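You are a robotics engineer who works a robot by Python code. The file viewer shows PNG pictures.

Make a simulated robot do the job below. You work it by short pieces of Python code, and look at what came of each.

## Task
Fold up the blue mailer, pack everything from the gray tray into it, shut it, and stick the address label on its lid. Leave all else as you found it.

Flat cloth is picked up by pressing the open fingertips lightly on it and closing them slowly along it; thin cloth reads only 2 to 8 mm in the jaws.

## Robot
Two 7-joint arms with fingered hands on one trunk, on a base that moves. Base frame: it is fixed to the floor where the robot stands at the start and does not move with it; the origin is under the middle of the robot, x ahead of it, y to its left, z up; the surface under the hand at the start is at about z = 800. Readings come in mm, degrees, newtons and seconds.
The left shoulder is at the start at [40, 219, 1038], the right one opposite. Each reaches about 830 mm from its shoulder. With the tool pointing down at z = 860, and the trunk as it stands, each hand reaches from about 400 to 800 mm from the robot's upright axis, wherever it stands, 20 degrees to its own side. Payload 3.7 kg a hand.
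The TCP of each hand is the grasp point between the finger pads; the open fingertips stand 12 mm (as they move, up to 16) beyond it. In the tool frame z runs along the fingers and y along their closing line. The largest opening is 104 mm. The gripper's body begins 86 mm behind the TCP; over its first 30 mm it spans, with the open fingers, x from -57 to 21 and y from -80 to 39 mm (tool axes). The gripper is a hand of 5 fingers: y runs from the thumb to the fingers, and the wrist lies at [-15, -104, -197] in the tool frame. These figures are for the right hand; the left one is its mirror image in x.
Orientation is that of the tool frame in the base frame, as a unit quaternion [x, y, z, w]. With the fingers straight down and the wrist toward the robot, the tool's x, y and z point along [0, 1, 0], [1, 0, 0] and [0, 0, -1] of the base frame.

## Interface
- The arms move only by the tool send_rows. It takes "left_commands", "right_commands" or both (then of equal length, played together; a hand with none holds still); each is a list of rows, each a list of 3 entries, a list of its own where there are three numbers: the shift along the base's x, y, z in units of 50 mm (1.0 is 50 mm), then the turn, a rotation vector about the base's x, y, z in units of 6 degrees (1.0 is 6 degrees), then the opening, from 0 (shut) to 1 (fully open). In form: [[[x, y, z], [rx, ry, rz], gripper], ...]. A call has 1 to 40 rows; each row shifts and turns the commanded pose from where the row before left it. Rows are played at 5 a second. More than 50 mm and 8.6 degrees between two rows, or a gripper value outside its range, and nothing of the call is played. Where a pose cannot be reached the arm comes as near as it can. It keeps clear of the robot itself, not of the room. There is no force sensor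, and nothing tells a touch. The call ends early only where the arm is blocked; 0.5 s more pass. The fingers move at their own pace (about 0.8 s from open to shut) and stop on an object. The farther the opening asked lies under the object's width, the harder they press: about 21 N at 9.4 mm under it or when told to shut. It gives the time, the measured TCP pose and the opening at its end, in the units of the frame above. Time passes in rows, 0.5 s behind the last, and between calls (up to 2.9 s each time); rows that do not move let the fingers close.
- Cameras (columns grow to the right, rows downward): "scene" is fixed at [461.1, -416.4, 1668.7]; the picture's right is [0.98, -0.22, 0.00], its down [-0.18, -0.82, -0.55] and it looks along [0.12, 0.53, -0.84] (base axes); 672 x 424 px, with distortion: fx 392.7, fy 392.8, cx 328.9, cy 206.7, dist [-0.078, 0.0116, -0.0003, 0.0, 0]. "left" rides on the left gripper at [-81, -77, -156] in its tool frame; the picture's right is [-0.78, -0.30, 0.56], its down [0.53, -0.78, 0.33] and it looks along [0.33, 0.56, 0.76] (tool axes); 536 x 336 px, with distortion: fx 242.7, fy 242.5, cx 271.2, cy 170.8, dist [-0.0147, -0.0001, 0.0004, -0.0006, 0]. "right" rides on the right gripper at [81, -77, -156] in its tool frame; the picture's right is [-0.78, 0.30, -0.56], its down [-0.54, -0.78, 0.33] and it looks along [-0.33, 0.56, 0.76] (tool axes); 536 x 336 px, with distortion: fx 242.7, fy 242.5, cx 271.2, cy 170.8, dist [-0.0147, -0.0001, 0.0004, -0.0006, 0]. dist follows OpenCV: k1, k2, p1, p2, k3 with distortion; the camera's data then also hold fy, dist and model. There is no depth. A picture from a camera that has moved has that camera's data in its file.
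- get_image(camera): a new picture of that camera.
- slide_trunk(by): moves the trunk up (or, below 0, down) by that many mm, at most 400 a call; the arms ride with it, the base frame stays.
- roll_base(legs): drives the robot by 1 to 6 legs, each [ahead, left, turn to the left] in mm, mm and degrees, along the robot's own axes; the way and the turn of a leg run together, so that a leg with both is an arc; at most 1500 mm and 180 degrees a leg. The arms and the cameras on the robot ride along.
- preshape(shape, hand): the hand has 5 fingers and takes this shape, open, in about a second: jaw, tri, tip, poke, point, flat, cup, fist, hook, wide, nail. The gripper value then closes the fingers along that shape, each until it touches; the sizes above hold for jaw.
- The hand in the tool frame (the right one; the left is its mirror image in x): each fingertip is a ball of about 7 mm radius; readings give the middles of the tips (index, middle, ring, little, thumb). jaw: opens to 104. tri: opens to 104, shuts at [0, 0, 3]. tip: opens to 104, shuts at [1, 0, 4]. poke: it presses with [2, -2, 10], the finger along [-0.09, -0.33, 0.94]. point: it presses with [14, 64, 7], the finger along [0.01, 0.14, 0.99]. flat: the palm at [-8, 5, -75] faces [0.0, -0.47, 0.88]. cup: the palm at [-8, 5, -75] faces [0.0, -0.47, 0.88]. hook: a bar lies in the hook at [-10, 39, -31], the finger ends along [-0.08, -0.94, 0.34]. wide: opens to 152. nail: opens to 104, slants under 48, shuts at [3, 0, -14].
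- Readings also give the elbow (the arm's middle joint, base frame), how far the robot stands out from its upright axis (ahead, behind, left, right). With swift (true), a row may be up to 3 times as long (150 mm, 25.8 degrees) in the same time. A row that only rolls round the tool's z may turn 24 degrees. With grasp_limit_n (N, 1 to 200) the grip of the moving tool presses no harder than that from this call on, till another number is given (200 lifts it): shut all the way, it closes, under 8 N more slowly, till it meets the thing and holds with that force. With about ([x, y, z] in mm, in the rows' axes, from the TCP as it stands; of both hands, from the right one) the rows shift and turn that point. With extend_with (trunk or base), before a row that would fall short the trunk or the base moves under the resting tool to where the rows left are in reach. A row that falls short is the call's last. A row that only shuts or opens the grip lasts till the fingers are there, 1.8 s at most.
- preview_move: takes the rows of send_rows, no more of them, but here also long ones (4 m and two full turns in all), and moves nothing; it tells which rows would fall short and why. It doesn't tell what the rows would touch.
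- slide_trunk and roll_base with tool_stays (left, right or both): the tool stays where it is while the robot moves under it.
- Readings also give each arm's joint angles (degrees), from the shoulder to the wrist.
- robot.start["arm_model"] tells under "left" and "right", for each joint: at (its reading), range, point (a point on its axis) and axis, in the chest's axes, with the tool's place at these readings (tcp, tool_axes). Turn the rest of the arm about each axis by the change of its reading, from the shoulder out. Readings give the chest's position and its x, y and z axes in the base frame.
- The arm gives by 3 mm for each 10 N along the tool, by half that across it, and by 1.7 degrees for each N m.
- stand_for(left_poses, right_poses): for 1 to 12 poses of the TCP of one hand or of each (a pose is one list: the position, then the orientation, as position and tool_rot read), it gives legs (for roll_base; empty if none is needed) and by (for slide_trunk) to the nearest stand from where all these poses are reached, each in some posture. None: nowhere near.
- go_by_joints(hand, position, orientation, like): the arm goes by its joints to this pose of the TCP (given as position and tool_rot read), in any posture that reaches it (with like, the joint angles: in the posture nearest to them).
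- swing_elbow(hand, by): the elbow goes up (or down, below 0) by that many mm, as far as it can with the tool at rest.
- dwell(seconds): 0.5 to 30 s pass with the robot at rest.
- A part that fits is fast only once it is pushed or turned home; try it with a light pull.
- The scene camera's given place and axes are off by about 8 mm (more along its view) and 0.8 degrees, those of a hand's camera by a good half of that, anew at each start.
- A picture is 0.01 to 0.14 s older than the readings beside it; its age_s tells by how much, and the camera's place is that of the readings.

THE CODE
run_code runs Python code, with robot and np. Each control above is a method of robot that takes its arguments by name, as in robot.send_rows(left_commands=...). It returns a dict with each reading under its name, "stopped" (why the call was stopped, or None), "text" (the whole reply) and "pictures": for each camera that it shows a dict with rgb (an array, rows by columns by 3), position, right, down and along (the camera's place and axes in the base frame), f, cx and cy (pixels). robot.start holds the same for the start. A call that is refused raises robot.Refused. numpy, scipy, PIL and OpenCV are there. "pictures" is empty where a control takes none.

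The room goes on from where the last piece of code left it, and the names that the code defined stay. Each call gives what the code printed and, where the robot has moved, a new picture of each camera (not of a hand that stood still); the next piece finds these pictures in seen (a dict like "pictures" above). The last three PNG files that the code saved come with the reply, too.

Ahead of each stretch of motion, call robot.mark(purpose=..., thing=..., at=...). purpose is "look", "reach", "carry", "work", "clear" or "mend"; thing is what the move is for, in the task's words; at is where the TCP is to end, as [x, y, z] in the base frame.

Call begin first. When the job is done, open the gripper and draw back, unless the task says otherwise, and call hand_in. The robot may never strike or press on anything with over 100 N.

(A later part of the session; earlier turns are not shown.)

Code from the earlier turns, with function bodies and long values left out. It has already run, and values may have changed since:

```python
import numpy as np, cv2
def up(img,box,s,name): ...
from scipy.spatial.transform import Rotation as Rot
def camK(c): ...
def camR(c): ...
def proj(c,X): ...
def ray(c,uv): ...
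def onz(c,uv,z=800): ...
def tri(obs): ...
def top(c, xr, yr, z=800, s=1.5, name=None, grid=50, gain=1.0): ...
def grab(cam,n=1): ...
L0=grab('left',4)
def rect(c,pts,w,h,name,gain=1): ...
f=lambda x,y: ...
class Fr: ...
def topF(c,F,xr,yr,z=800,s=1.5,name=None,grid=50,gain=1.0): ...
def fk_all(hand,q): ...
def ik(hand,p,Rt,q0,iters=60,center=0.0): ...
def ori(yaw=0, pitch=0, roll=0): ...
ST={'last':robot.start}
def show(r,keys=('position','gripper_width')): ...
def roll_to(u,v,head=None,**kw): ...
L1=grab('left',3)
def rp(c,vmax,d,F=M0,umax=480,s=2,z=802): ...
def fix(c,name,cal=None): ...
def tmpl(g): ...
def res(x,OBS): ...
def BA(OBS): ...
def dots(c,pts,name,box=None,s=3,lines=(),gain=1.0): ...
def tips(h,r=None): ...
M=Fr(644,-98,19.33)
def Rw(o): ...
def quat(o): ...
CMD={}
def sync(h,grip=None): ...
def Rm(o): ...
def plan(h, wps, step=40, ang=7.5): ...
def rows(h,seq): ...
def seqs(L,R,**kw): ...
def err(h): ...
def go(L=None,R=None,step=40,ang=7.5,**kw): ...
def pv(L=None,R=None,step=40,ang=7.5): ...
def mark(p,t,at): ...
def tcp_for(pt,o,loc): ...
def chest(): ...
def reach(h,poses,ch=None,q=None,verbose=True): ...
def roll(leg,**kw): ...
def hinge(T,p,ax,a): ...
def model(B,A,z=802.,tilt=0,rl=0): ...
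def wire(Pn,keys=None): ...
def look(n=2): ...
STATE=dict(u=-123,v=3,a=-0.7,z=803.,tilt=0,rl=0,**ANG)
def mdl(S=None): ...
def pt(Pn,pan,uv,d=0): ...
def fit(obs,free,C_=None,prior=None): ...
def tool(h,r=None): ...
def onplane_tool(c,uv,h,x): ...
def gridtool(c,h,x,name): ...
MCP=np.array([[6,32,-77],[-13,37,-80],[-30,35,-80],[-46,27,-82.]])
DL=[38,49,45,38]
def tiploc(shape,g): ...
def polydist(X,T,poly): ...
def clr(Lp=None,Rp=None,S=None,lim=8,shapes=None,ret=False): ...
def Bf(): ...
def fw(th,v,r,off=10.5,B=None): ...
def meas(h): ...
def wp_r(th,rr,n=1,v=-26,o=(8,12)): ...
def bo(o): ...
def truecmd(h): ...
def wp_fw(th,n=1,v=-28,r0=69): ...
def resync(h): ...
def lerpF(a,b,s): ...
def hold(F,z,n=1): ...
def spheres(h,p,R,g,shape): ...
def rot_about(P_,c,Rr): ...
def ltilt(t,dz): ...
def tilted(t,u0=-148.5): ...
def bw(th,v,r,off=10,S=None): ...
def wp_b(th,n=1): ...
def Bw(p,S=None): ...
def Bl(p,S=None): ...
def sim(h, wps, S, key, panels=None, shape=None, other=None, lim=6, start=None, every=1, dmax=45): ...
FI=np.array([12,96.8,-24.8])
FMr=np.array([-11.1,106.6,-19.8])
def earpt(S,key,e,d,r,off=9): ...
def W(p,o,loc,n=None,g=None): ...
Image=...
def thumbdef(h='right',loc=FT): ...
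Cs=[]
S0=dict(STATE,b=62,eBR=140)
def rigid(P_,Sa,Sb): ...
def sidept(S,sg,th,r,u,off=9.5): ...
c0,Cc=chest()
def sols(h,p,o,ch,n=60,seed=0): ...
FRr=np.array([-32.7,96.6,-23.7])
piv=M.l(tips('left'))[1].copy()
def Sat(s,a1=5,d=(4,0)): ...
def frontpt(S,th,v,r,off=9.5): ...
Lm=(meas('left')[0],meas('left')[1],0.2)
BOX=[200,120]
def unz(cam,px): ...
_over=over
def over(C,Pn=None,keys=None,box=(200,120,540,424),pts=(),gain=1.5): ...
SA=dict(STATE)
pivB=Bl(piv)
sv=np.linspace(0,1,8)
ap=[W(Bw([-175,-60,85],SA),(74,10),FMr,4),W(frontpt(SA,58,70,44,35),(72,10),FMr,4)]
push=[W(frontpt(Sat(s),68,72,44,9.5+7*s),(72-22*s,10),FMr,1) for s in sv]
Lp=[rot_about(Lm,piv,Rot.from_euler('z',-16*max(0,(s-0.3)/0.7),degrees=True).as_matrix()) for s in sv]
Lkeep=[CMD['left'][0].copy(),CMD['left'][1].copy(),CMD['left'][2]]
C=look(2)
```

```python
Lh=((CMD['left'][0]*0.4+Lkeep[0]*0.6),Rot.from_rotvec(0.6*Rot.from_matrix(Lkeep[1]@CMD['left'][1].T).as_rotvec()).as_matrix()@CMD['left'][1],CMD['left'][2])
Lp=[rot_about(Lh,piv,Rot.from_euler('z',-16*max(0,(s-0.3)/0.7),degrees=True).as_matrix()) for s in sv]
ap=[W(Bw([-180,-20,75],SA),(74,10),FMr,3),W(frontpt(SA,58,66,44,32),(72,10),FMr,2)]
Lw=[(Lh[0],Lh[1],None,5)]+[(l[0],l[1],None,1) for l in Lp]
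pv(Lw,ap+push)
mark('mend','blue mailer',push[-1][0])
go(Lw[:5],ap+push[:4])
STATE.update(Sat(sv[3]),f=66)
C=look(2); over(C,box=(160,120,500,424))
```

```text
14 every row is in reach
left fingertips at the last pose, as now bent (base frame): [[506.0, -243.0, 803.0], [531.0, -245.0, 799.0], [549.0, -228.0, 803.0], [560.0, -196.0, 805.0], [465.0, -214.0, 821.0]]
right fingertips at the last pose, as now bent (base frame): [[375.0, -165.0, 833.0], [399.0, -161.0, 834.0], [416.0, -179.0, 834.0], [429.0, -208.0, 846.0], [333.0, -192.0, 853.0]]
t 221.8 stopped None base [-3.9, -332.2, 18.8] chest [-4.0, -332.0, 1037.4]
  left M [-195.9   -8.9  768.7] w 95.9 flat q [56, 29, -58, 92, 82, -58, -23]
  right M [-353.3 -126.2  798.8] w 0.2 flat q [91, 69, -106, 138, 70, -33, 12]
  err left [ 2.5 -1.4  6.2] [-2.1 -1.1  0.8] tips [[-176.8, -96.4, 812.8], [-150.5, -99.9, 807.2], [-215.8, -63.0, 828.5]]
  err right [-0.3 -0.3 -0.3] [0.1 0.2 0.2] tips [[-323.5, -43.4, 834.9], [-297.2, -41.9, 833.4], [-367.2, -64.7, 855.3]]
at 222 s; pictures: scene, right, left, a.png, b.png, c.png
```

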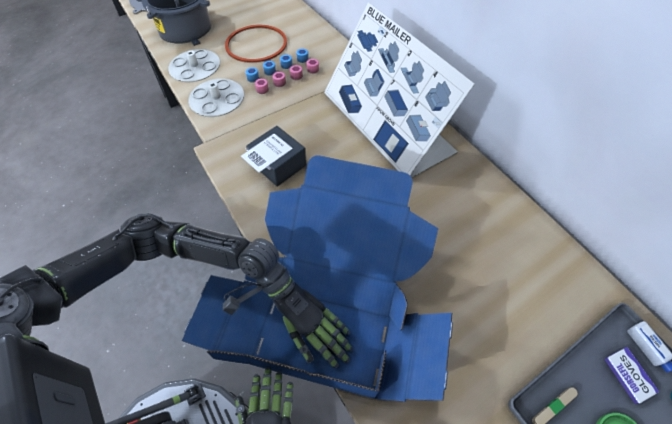

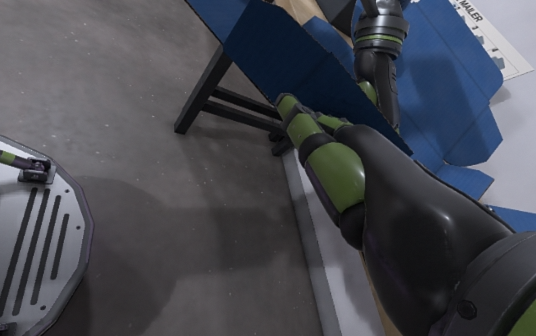

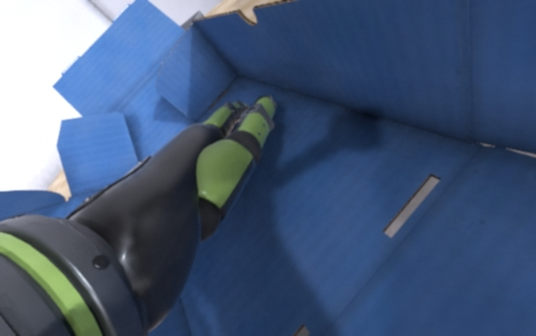

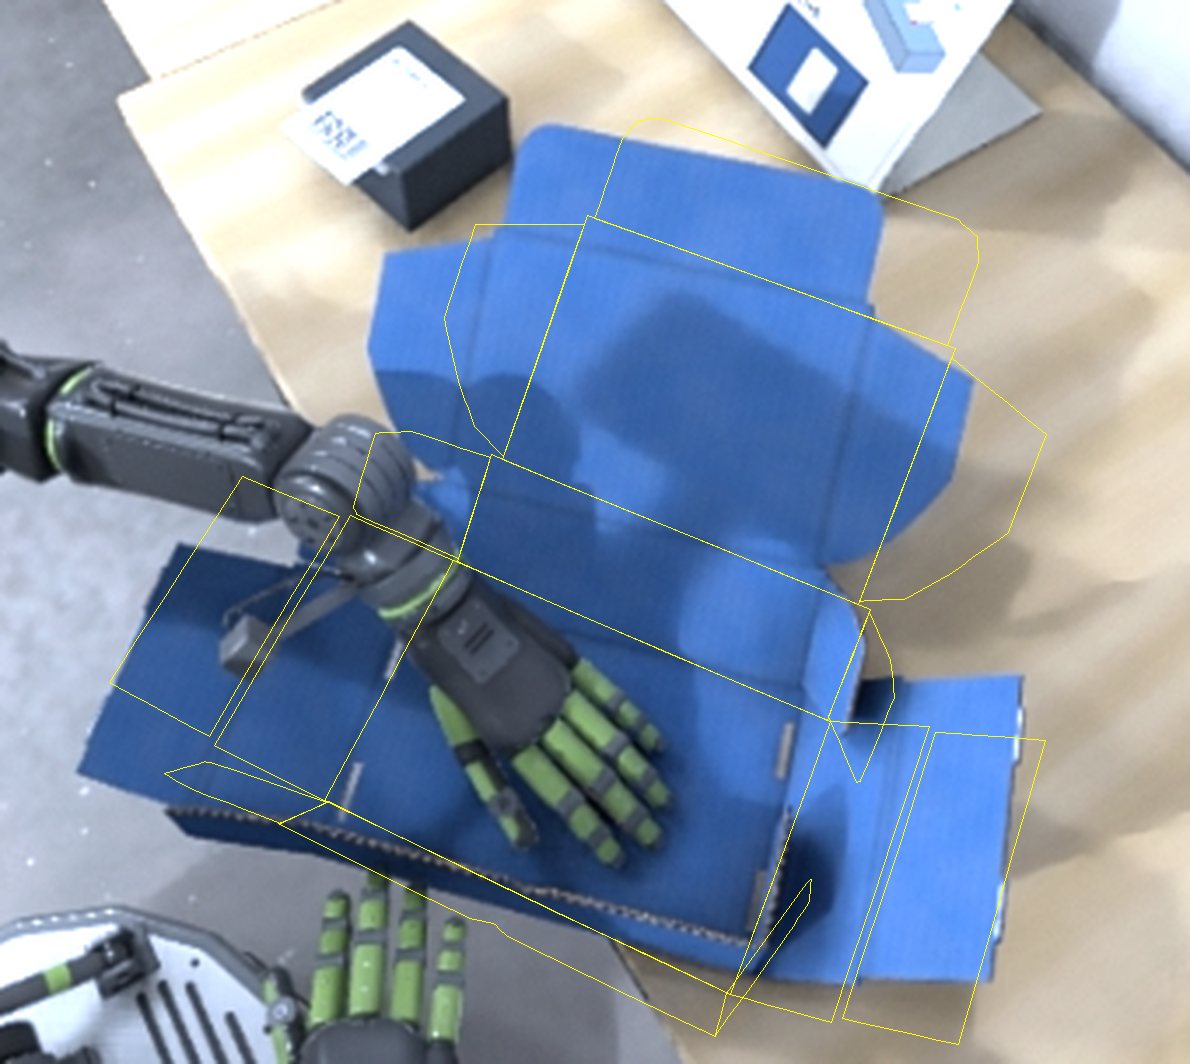

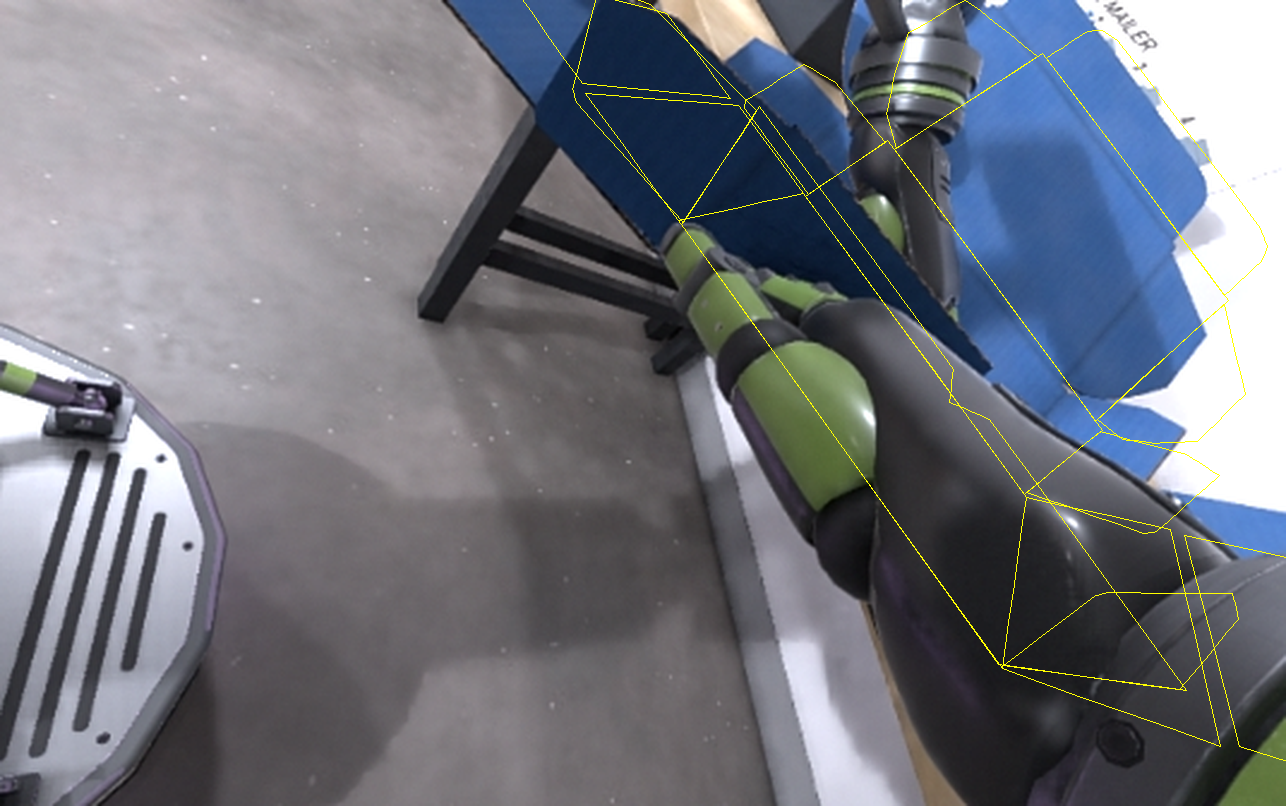

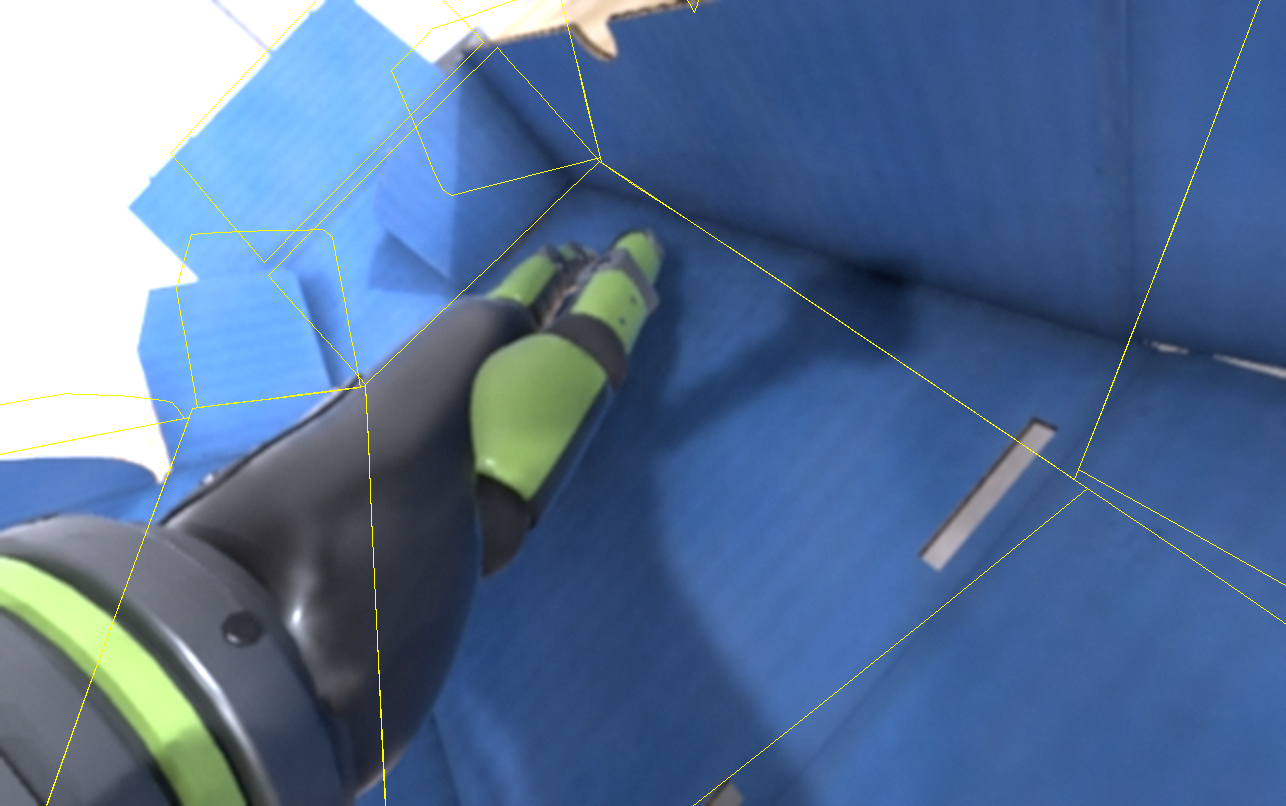

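```python
STATE.update(a=44,f=90,u=-175,v=-38)
fit([('scene','lid',(330,121),(494,224)),('scene','lid',(330,-121),(875,305)),('scene','dR',(300,-189.6),(973,378)),('scene','dL',(300,189.6),(386,254)),('scene','base',(-45.3,125.6),(350,790)),('scene','base',(45.3,-125.6),(785,751)),('scene','iL',(80,292.7),(179,544)),('scene','iL',(-80,292.7),(78,772)),('scene','iR',(80,-292.7),(1020,675)),('scene','iR',(-80,-292.7),(991,980)),('scene','f',(-163,-129),(752,943)),('scene','eFL',(-146,210),(166,812)),
('left','eBR',(146,-210),(150,290)),('left','base',(-45.3,125.6),(988,493)),('left','base',(-85.5,131.5),(1150,345)),('left','iR',(80,-292.7),(129,207)),('left','f',(-163,-129),(478,45)),('left','f',(-153,0),(605,58))],['u','v','a','b','lid','dR','dL','f','sR','iR','eBR','eFL'])
SA=dict(STATE); piv=M.l(tips('left'))[1].copy(); pivB=Bl(piv); print(piv,pivB,{k:round(Sat(1)[k],1) for k in 'uva'},Bl(M.l(tips('right'))).round())
Lm=(meas('left')[0],meas('left')[1],0.2); clr(Lm,None,lim=25)
midB=Bl(CMD['right'][0]+CMD['right'][1]@FMr)
sv=np.linspace(0,1,7)[1:]
push=[W(Bw(midB+[-7*s,0,0],Sat(s)),(62.6-12*s,10),FMr,1) for s in sv]
yw=lambda s:-24*s
Lp=[rot_about(Lm,piv,Rot.from_euler('z',yw(s),degrees=True).as_matrix()) for s in sv]
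for s,w,l in zip(sv,push,Lp): clr(l,(w[0],w[1],0.2),Sat(s),lim=3)
_=reach('left',[(l[0],l[1]) for l in Lp[::5]])
```

```text
{'u': -171.2, 'v': -38.2, 'a': 43.5, 'b': 37.2, 'lid': 0.6, 'dR': -5.0, 'dL': -3.9, 'f': 92.8, 'sR': 40.9, 'iR': 16.5, 'eBR': 64.1, 'eFL': -9.6} res [0.7 0.4 0.4 0.9 0.3 0.6 1.2 0.8 0.5 1.  3.6 0.9 0.  1.3 1.  0.4 8.8 2.2]
[-150.49897278  -99.92403175  807.19933134] [-27.49380926 -59.0575575    4.69933134] {'u': np.float64(-124.3), 'v': np.float64(-38.7), 'a': 5.0} [[-114.  101.   32.]
 [ -94.   84.   31.]
 [ -97.   61.   33.]
 [-110.   32.   45.]
 [-160.  116.   53.]]
LR 49 thumb/ring | l:table 1 middle | l:base indexP23,index3,middle-1,ring-1,little5,thenar21,thumb19
LR 45 thumb/little | l:table 1 middle | l:base middle-1,ring-1 | r:f middle-1,ring1
LR 39 thumb/little | l:table 1 middle | l:base middle-1,ring-1 | r:f middle1,ring-0
LR 33 thumb/little | l:table 1 middle | l:base middle-1,ring-1 | r:f middle2,ring-1
LR 28 thumb/little | l:table 1 middle | l:base middle-1,ring-1 | r:f middle3,ring-1
LR 22 thumb/little | l:table 1 middle | l:base middle-1,ring-1 | r:f ring-2,little1
LR 16 thumb/little | l:table 1 middle | l:base middle-1,ring-1 | r:f ring-3,little-2
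left [-189, -6, 769]  [56, 27, -57, 87, 86, -61, -30] ok 0 0 elb [-402, 341, 886] wr [-196, 139, 939]
left [-155, 2, 769]  [63, 16, -54, 59, 99, -79, -63] ok 0 0 elb [-367, 282, 911] wr [-112, 140, 939]
at 222 s; pictures: none, as the robot has not moved
```

```python
L1_=(CMD['left'][0]+[0,0,1.5],CMD['left'][1],CMD['left'][2])
Lp=[rot_about(L1_,piv,Rot.from_euler('z',-20*s,degrees=True).as_matrix()) for s in sv]
Lw=[(l[0],l[1],None,1) for l in Lp]
pv(Lw,push)
mark('mend','blue mailer',push[-1][0])
go(Lw,push)
STATE.update(Sat(1))
C=look(2); over(C)
```

```text
6 every row is in reach
left fingertips at the last pose, as now bent (base frame): [[506.0, -239.0, 805.0], [532.0, -242.0, 798.0], [549.0, -228.0, 800.0], [565.0, -199.0, 807.0], [469.0, -205.0, 822.0]]
right fingertips at the last pose, as now bent (base frame): [[389.0, -145.0, 835.0], [413.0, -141.0, 834.0], [430.0, -158.0, 836.0], [444.0, -187.0, 847.0], [347.0, -172.0, 855.0]]
t 223.5 stopped None base [-3.9, -332.1, 18.8] chest [-3.3, -331.0, 1033.4]
  left M [-159.9    3.4  768.4] w 95.9 flat q [62, 20, -56, 66, 98, -74, -56]
  right M [-307.3  -33.9  798.1] w 0.2 flat q [84, 46, -97, 132, 44, -49, 51]
  err left [4.  0.1 4.4] [-2.3 -0.1  1.2] tips [[-171.0, -85.6, 812.4], [-149.4, -96.6, 806.9], [-196.6, -41.1, 828.2]]
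  err right [-3.5  1.  -1. ] [ 0.4 -0.1  0.2] tips [[-260.7, 41.0, 835.2], [-234.3, 38.1, 837.5], [-308.5, 28.9, 854.8]]
at 223 s; pictures: scene, right, left, a.png, b.png, c.png
```

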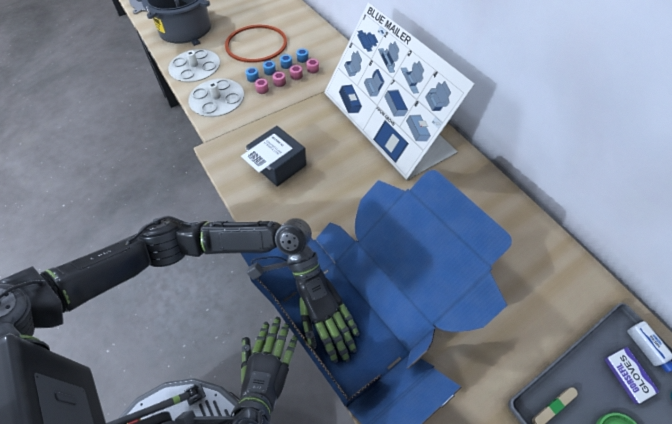

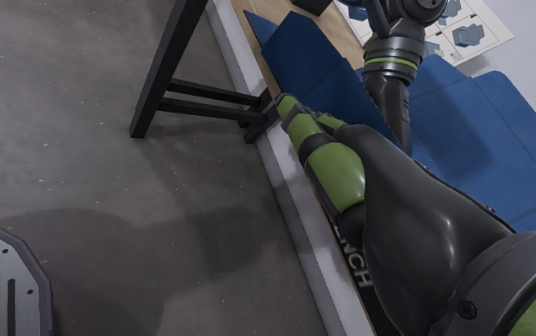

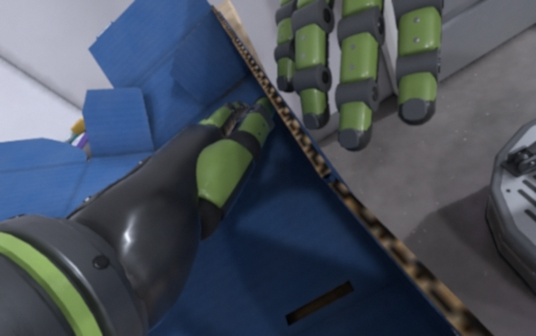

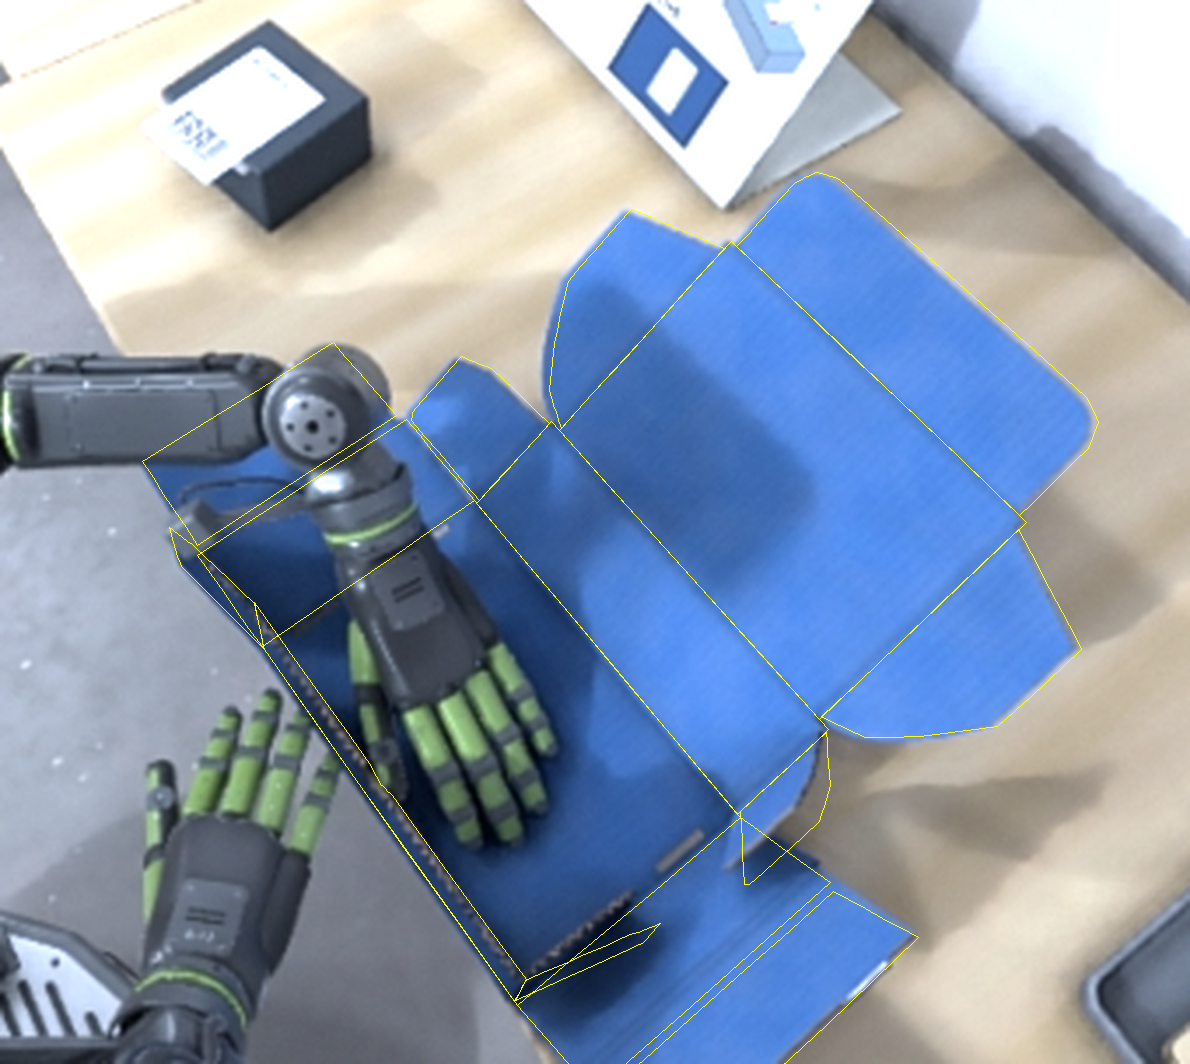

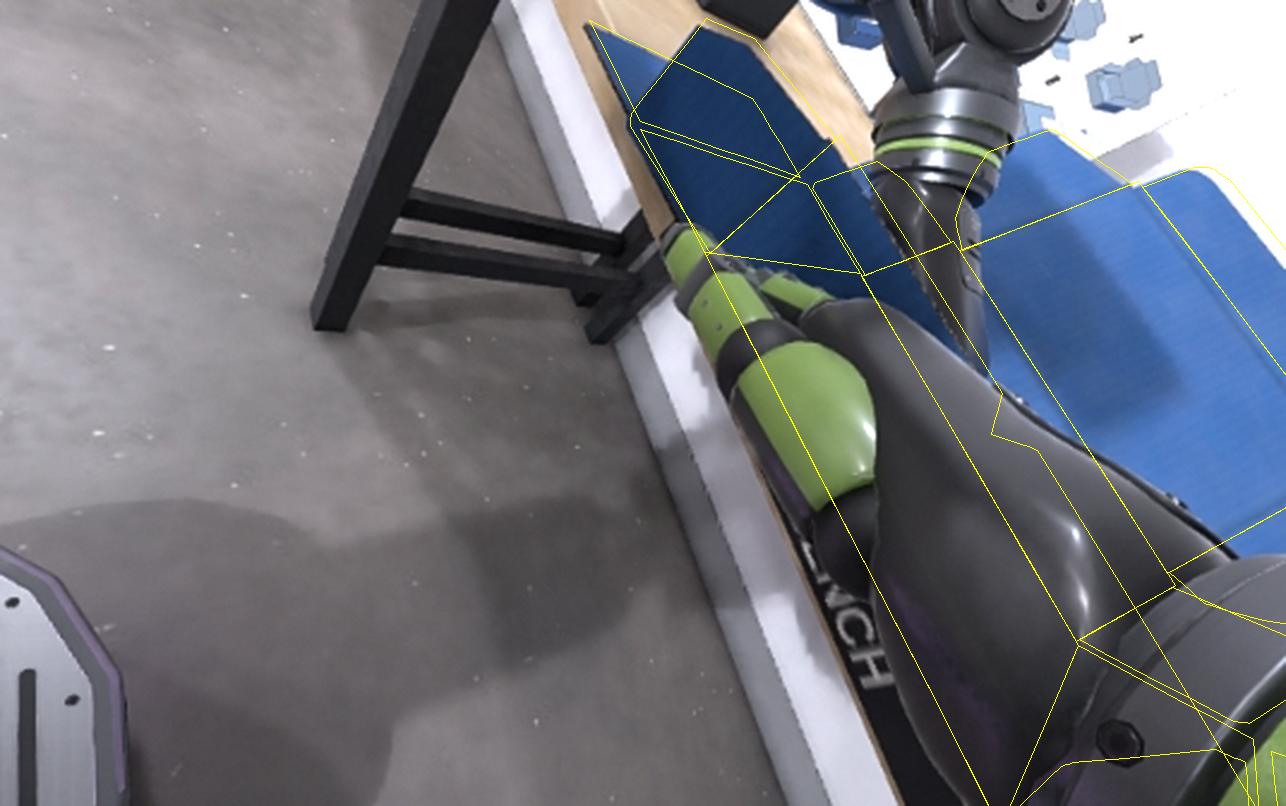

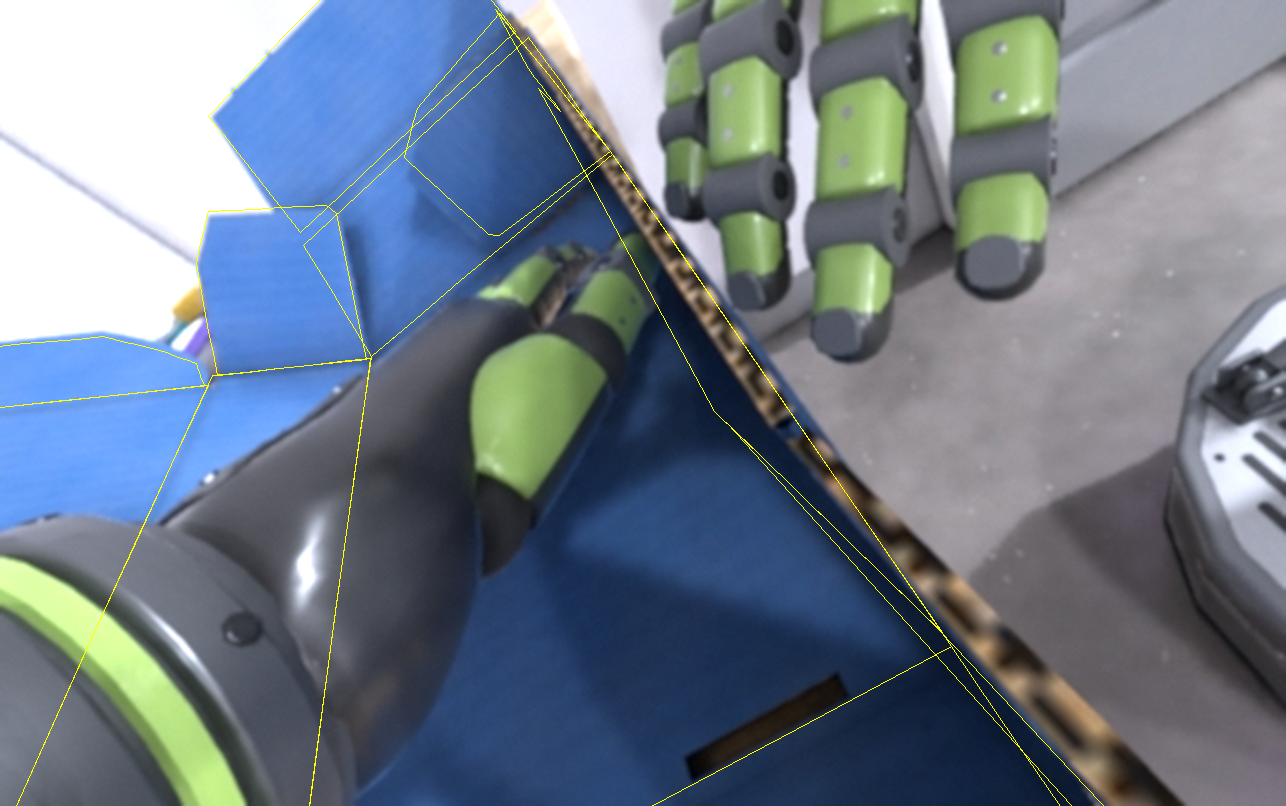

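```python
cams={'S':fix(S0,'scene'),'L0':fix(L0,'left'),'L1':fix(L1,'left'),'R':Cs[-1]['right']}
tiles=[];CB={}
for k,c in cams.items():
    uv=proj(c,M.w([-25,390,850])); print(k,uv,M.l(c['position']).round())
    if np.isnan(uv).any(): continue
    h,w=c['rgb'].shape[:2]; x0=int(np.clip(uv[0]-50,0,w-100)); y0=int(np.clip(uv[1]-50,0,h-100)); CB[k]=(x0,y0)
    tiles.append(np.array(Image.fromarray(c['rgb'][y0:y0+100,x0:x0+100]).resize((600,600),Image.LANCZOS)))
while len(tiles)<4: tiles.append(tiles[0]*0)
Image.fromarray(np.vstack([np.hstack(tiles[:2]),np.hstack(tiles[2:])])).save('a.png'); print(CB)
```

```text
Traceback (most recent call last):
  File "code100", line 1, in <module>
    cams={'S':fix(S0,'scene'),'L0':fix(L0,'left'),'L1':fix(L1,'left'),'R':Cs[-1]['right']}
              ~~~^^^^^^^^^^^^
  File "code10", line 15, in fix
    R=camR(c); c2=dict(c); c2['position']=np.array(c['position'])+R.T@p[:3]
  File "code2", line 7, in camR
    R=np.array([c['right'],c['down'],c['along']],float)
                ~^^^^^^^^^
KeyError: 'right'
at 223 s; pictures: none, as the robot has not moved
```

```python
for k in ('S0','L0','L1','R0'): print(k,list(globals()[k].keys())[:8])
def g1(d,name): return fix(d[name] if 'rgb' not in d else d,name)
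cams={'S':C['scene'],'L0':g1(L0,'left'),'L1':g1(L1,'left'),'R':Cs[-1]['right']}
tiles=[];CB={}
for k,c in cams.items():
    uv=proj(c,M.w([-25,390,850])); print(k,uv,M.l(c['position']).round())
    if np.isnan(uv).any(): continue
    h,w=c['rgb'].shape[:2]; x0=int(np.clip(uv[0]-50,0,w-100)); y0=int(np.clip(uv[1]-50,0,h-100)); CB[k]=(x0,y0)
    tiles.append(np.array(Image.fromarray(c['rgb'][y0:y0+100,x0:x0+100]).resize((600,600),Image.LANCZOS)))
while len(tiles)<4: tiles.append(tiles[0]*0)
Image.fromarray(np.vstack([np.hstack(tiles[:2]),np.hstack(tiles[2:])])).save('a.png'); print(CB)
```

```text
S0 ['u', 'v', 'a', 'z', 'tilt', 'rl', 'f', 'b']
L0 ['position', 'right', 'down', 'along', 'f', 'cx', 'cy', 'fy']
L1 ['position', 'right', 'down', 'along', 'f', 'cx', 'cy', 'fy']
R0 ['position', 'right', 'down', 'along', 'f', 'cx', 'cy', 'fy']
S [284.21209434 164.59122339] [-274. -231. 1652.]
L0 [350.62576581 188.34964765] [-191.  397. 1235.]
L1 [281.2053824  217.42634585] [-204.  207. 1236.]
R [375.81587078  41.35509749] [ -56. -280.  935.]
{'S': (234, 114), 'L0': (300, 138), 'L1': (231, 167), 'R': (325, 0)}
at 223 s; pictures: a.png
```

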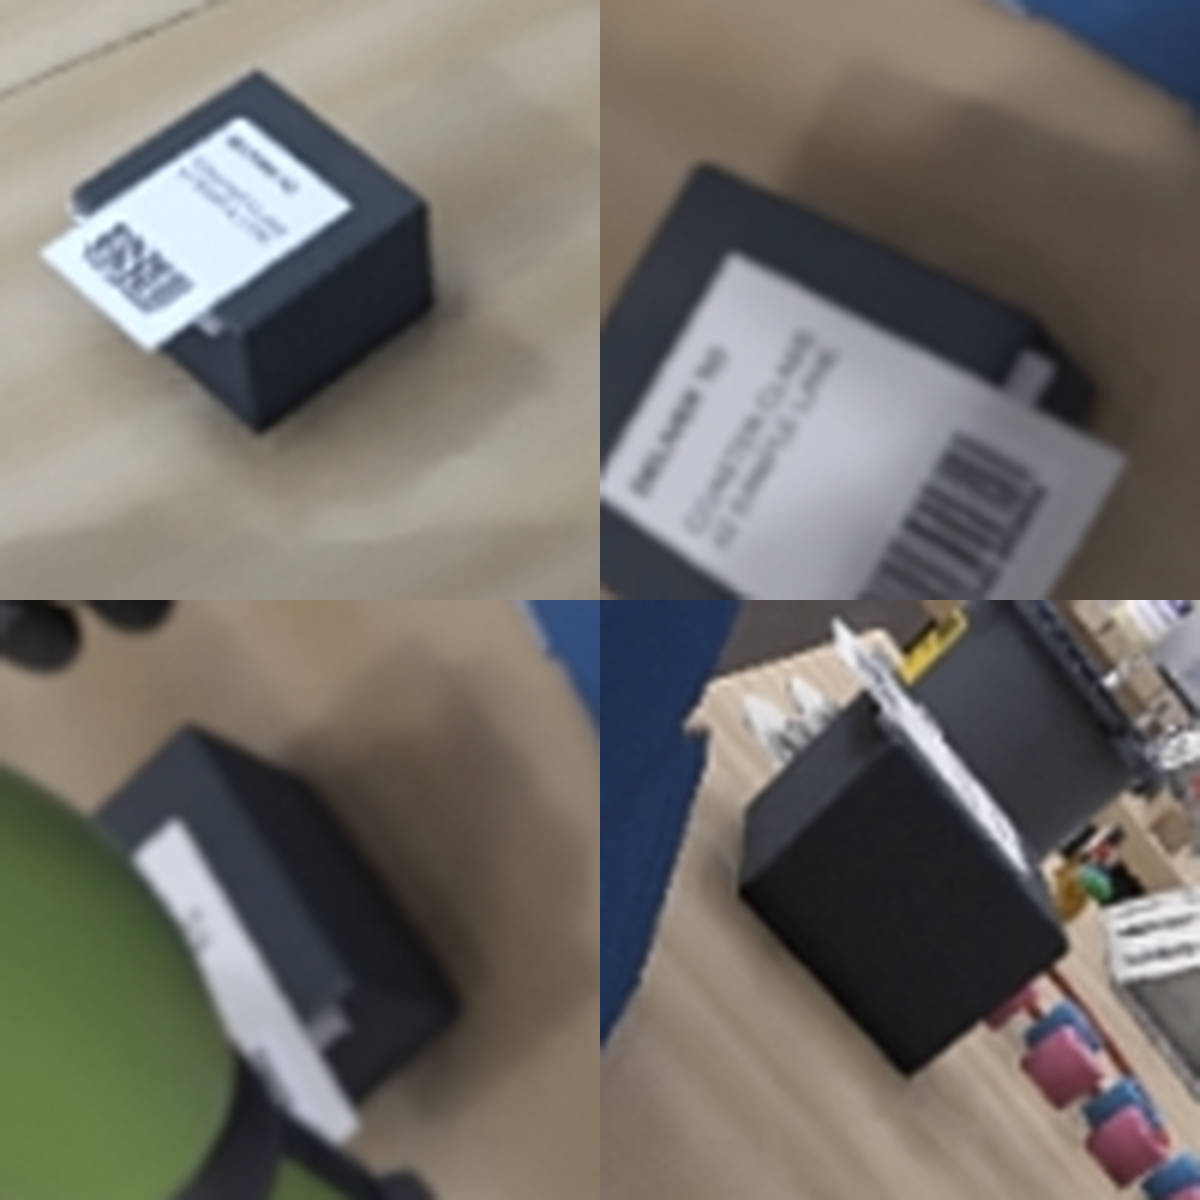

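```python
off={'S':(0,0),'L0':(600,0),'L1':(0,600),'R':(600,600)}
def T_(obs):
    X,res=tri([(cams[k],(np.array(p)-off[k]+0.5)/6-0.5+CB[k]) for k,p in obs]); return M.l(X).round(1),[float(np.abs(r).max()) for r in res]
print('top back right',T_([('S',(430,203)),('L0',(703,160)),('L1',(192,722)),('R',(1070,945))]))
print('top front right',T_([('S',(245,325)),('L0',(1040,318)),('L1',(360,985)),('R',(897,738))]))
print('foot front right',T_([('S',(260,433)),('L0',(1100,392)),('L1',(460,1005)),('R',(739,885))]))
print('foot back right',T_([('S',(435,305)),('L1',(305,778)),('R',(908,1078))]))
print('label back right',T_([('S',(353,207)),('L0',(735,252)),('L1',(177,818)),('R',(1025,872))]))
print('label front right',T_([('S',(150,352)),('L0',(1128,461)),('L1',(360,1128))]))
print('label front left',T_([('S',(40,254)),('R',(836,620))]))
print('label back left',T_([('S',(240,117)),('L0',(598,495))]))
for n,p in (('top back left',(257,69)),('top front left',(72,193))): print(n,M.l(onz(cams['S'],(np.array(p)+0.5)/6-0.5+CB['S'],876)).round())
```

```text
top back right (array([ 42.9, 395.7, 870.7]), [0.2, 0.4, 0.5, 0.5])
top front right (array([-60.8, 373.4, 871.7]), [1.5, 1.3, 1.7, 0.9])
foot front right (array([-61.2, 373.4, 800.9]), [0.1, 1.1, 0.7, 0.4])
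foot back right (array([ 43.8, 397.4, 798.2]), [0.3, 0.5, 0.7])
label back right (array([ 12.5, 409.8, 873.4]), [0.1, 0.2, 0.2, 0.1])
label front right (array([-99.4, 386. , 871.9]), [0.3, 0.2, 0.5])
label front left (array([-112.4,  462.1,  870.8]), [0.8, 0.9])
label back left (array([ -4.5, 485.5, 871.9]), [0.2, 0.4])
top back left [ 15. 505. 876.]
top front left [-89. 481. 876.]
at 223 s; pictures: none, as the robot has not moved
```

```python
DSP=Fr(-61,373.4,12.3)
_clr=clr
def clr(Lp=None,Rp=None,S=None,lim=8,shapes=None,ret=False):
    out=_clr(Lp,Rp,S,lim,shapes,True)
    if Lp is not None:
        sh=(shapes or {}).get('left',ST['last']['left_shape']); A,n=spheres('left',np.array(Lp[0],float),Lp[1],Lp[2],sh)
        q=DSP.l(A[:,:3]); d=np.linalg.norm(np.maximum(0,np.maximum([-43,0,790]-q,q-[107,112,874])),axis=1)-A[:,3]
        if d.min()<30: out.append(f'l:DISP {d.min():.0f} {n[d.argmin()]}')
    if ret: return out
    print(' | '.join(out))
mir=lambda t:np.array([-t[0],t[1],t[2]],float)
LI,LM,LR_=mir(FI),mir(FMr),mir(FRr)
fit([('scene','lid',(330,121),(727,242)),('scene','lid',(330,-121),(1023,524)),('scene','dR',(300,-189.6),(1080,650)),('scene','dL',(300,189.6),(626,209)),('scene','base',(45.3,-125.6),(681,852)),('scene','eBL',(146,210),(460,358)),('scene','iR',(80,-292.7),(916,937)),('scene','f',(-163,-129),(522,985)),
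('right','iL',(-80,292.7),(585,25)),('right','eFL',(-146,210),(700,26)),('left','eBR',(146,-210),(208,212)),('left','base',(-45.3,125.6),(768,727)),('left','iR',(80,-292.7),(209,117)),('left','f',(-163,129),(780,425)),('scene','eBR',(92,-210),(727,868))],['u','v','a','b','lid','dR','dL','f','sR','iR','eBR','eFL'])
a=STATE['a']; S1=dict(STATE,f=68,eFR=85)
out=[W(Bw([-22,-45,16]),(-88,8),LM,1),W(Bw([5,110,22]),(-80,4),LM,4),W(Bw([60,228,30]),(-66,0),LM,3),W(Bw([135,238,22]),(-64,0),LM,2)]
ins=[W(earpt(S1,'eBL',0,88,54,17),(a-70,3),LI,1),W(earpt(S1,'eBL',0,66,52,14),(a-70,4),LI,1)]
sweep=[W(earpt(S1,'eBL',e,d,r),(a-y,p),LI,1) for e,d,r,y,p in ((14,62,46,70,4),(34,62,42,68,2),(54,63,38,65,-1),(74,65,35,62,-4),(93,66,33,58,-7),(110,67,32,54,-10),(124,67,32,50,-13))]
oh=(32,-4)
hold=[W(Bw([-135,70,36]),(49,9),FMr,1),W(Bw([-145,50,95]),(45,3),FMr,2),W(Bw([-70,30,105]),(38,-2),FMr,2),W(Bw([10,30,50]),oh,FMr,2),W(Bw([32,32,12]),oh,FMr,1),W(Bw([34,32,-5]),oh,FMr,2)]
Rh=(hold[-1][0]+[0,0,10],oh,0.2)
PL=plan('left',out+ins); PR=plan('right',hold)
for i in range(len(PL)): print(i,end=' '); clr(PL[i],PR[min(i,len(PR)-1)],S1,lim=6)
sim('left',sweep,S1,'eBL',other=Rh,start=(ins[-1][0],ins[-1][1],0.2))
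pv(out+ins+sweep,hold)
```

```text
{'u': -128.4, 'v': -34.8, 'a': 4.8, 'b': 36.2, 'lid': -1.1, 'dR': -3.3, 'dL': -0.7, 'f': 92.2, 'sR': 43.3, 'iR': 11.7, 'eBR': 70.3, 'eFL': -6.5} res [0.4 1.5 2.2 0.1 2.1 1.7 2.6 3.3 5.1 6.6 2.9 3.7 2.8 3.1 0.8]
0 Traceback (most recent call last):
  File "code103", line 4, in clr
    out=_clr(Lp,Rp,S,lim,shapes,True)
  File "code29", line 32, in clr
    P_=P_ or CMD[h]; H[h]=spheres(h,np.array(P_[0],float),P_[1],P_[2],sh[h])
                          ~~~~~~~^^^^^^^^^^^^^^^^^^^^^^^^^^^^^^^^^^^^^^^^^^^
  File "code45", line 12, in spheres
    k=knee(MCP[i],t[i],PL[i],DL[i],1);seg(MCP[i],k,9,9,n+'P');seg(k,t[i],9,7.5,n)
  File "code45", line 10, in knee
    d=b-a;L=np.linalg.norm(d);l2=min(l2,max(L-5,l1-L+15,28)) if L<55 else l2;x=min((L*L+l1*l1-l2*l2)/(2*L),l1);y=np.sqrt(max(l1*l1-x*x,0));e=d/L;n=np.array([0,e[2],-e[1]])*sg;return a+e*x+n*y
                                                                                        ~~^~~
TypeError: can't multiply sequence by non-int of type 'tuple'
at 223 s; pictures: none, as the robot has not moved
```

```python
import linecache
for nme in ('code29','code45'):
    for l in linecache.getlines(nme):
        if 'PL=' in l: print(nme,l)
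print(MCP,DL)
```

```text
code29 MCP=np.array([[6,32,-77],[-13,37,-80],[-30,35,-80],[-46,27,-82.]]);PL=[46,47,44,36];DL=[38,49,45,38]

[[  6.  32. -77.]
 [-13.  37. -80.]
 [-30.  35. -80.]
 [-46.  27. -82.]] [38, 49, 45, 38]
at 223 s; pictures: none, as the robot has not moved
```

```python
PL=[46,47,44,36]
def both(Lw,Rw,S,lim=6,shapes=None,every=1):
    a_=plan('left',Lw) if Lw else [CMD['left']]; b_=plan('right',Rw) if Rw else [CMD['right']]
    for i in range(0,max(len(a_),len(b_)),every): print(i,end=' '); clr(a_[min(i,len(a_)-1)],b_[min(i,len(b_)-1)],S,lim,shapes)
both(out+ins,hold,S1)
sim('left',sweep,S1,'eBL',other=Rh,start=(ins[-1][0],ins[-1][1],0.2))
pv(out+ins+sweep,hold)
```

```text
0 LR 44 thumb/little
1 LR 59 thumb/ring
2 LR 90 thumb/middle
3 LR 95 thumb/middle
4 LR 114 index/middle
5 LR 116 index/index
6 LR 135 index/index
7 LR 169 index/index | r:base middle4
8 LR 181 index/index | r:table -2 middle | r:base index2,middle-4,ring1 | r:f thenar4
9 LR 199 index/index | r:table -8 middle | r:base index-7,middle-6,ring-8 | r:f thenar2 | l:DISP 25 thenar
10 LR 195 index/index | r:table -8 middle | r:base index-7,middle-6,ring-8 | r:f thenar2 | l:DISP 19 wrist
11 LR 176 index/index | l:eBL index-7 | r:table -8 middle | r:base index-7,middle-6,ring-8 | r:f thenar2 | l:DISP 26 wrist
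0 eBL 24 eBL index d1 [139, 216, -10] | 
1 eBL 39 eBL index d1 [133, 212, -12] | 
2 eBL 56 eBL index d1 [124, 192, -11] | 
3 eBL 76 eBL index d1 [121, 194, -11] | 
4 eBL 95 eBL index d1 [118, 195, -11] | 
5 eBL 113 eBL middle d0 [133, 175, -11] | 
6 eBL 131 eBL middle d0 [132, 174, -11] | 
19 every row is in reach
left fingertips at the last pose, as now bent (base frame): [[563.0, -52.0, 870.0], [581.0, -35.0, 862.0], [584.0, -13.0, 869.0], [577.0, 15.0, 885.0], [520.0, -62.0, 901.0]]
right fingertips at the last pose, as now bent (base frame): [[526.0, -127.0, 799.0], [552.0, -130.0, 797.0], [563.0, -150.0, 804.0], [567.0, -181.0, 816.0], [482.0, -135.0, 828.0]]
at 223 s; pictures: scene
```

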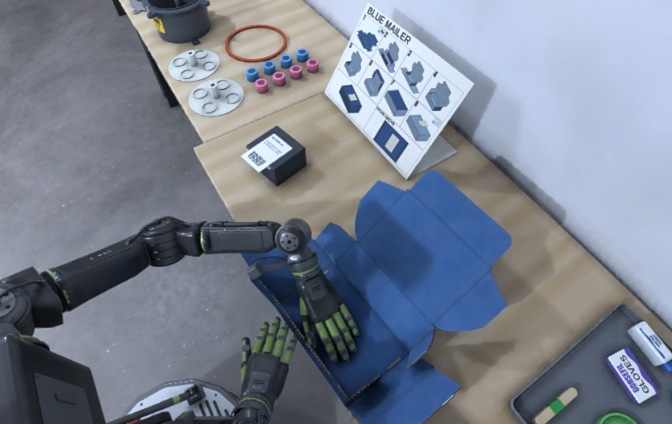

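```python
oh=(32,-11)
hold=[W(Bw([-135,70,36]),(49,7),FMr,1),W(Bw([-145,50,95]),(45,0),FMr,2),W(Bw([-70,30,105]),(38,-7),FMr,2),W(Bw([10,30,50]),oh,FMr,2),W(Bw([30,32,12]),oh,FMr,1),W(Bw([32,32,-8]),oh,FMr,2)]
clr(None,(hold[-1][0]+[0,0,8],oh,0.2),dict(S1,f=75),lim=25)
mark('reach','left rear ear of the blue mailer',out[-1][0])
go(out,hold)
STATE.update(f=68,eFR=85)
C=look(2); over(C)
```

```text
LR -21 palm/indexP | r:table -5 middle | r:base index-1,middle-8,ring-2,little15 | r:f thenar10,thumb21
t 226.7 stopped None base [-3.9, -332.1, 18.8] chest [-3.6, -331.5, 1033.1]
  left M [-66.3 303.4 800.7] w 95.9 flat q [73, 36, -51, 43, 93, -82, -64]
  right M [-193.2  -46.9  801.3] w 95.8 flat q [92, 30, -96, 100, 71, -63, 44]
  err left [ 4.1 -1.1 -4. ] [-0.   0.1 -0.2] tips [[-35.2, 211.7, 825.1], [-11.1, 213.0, 819.4], [-77.9, 235.7, 847.3]]
  err right [3.8 1.4 5.9] [ 0.9 -2.   0.2] tips [[-115.9, 16.1, 811.2], [-94.5, 3.6, 807.6], [-161.0, 21.8, 838.9]]
at 227 s; pictures: scene, right, left, a.png, b.png, c.png
```

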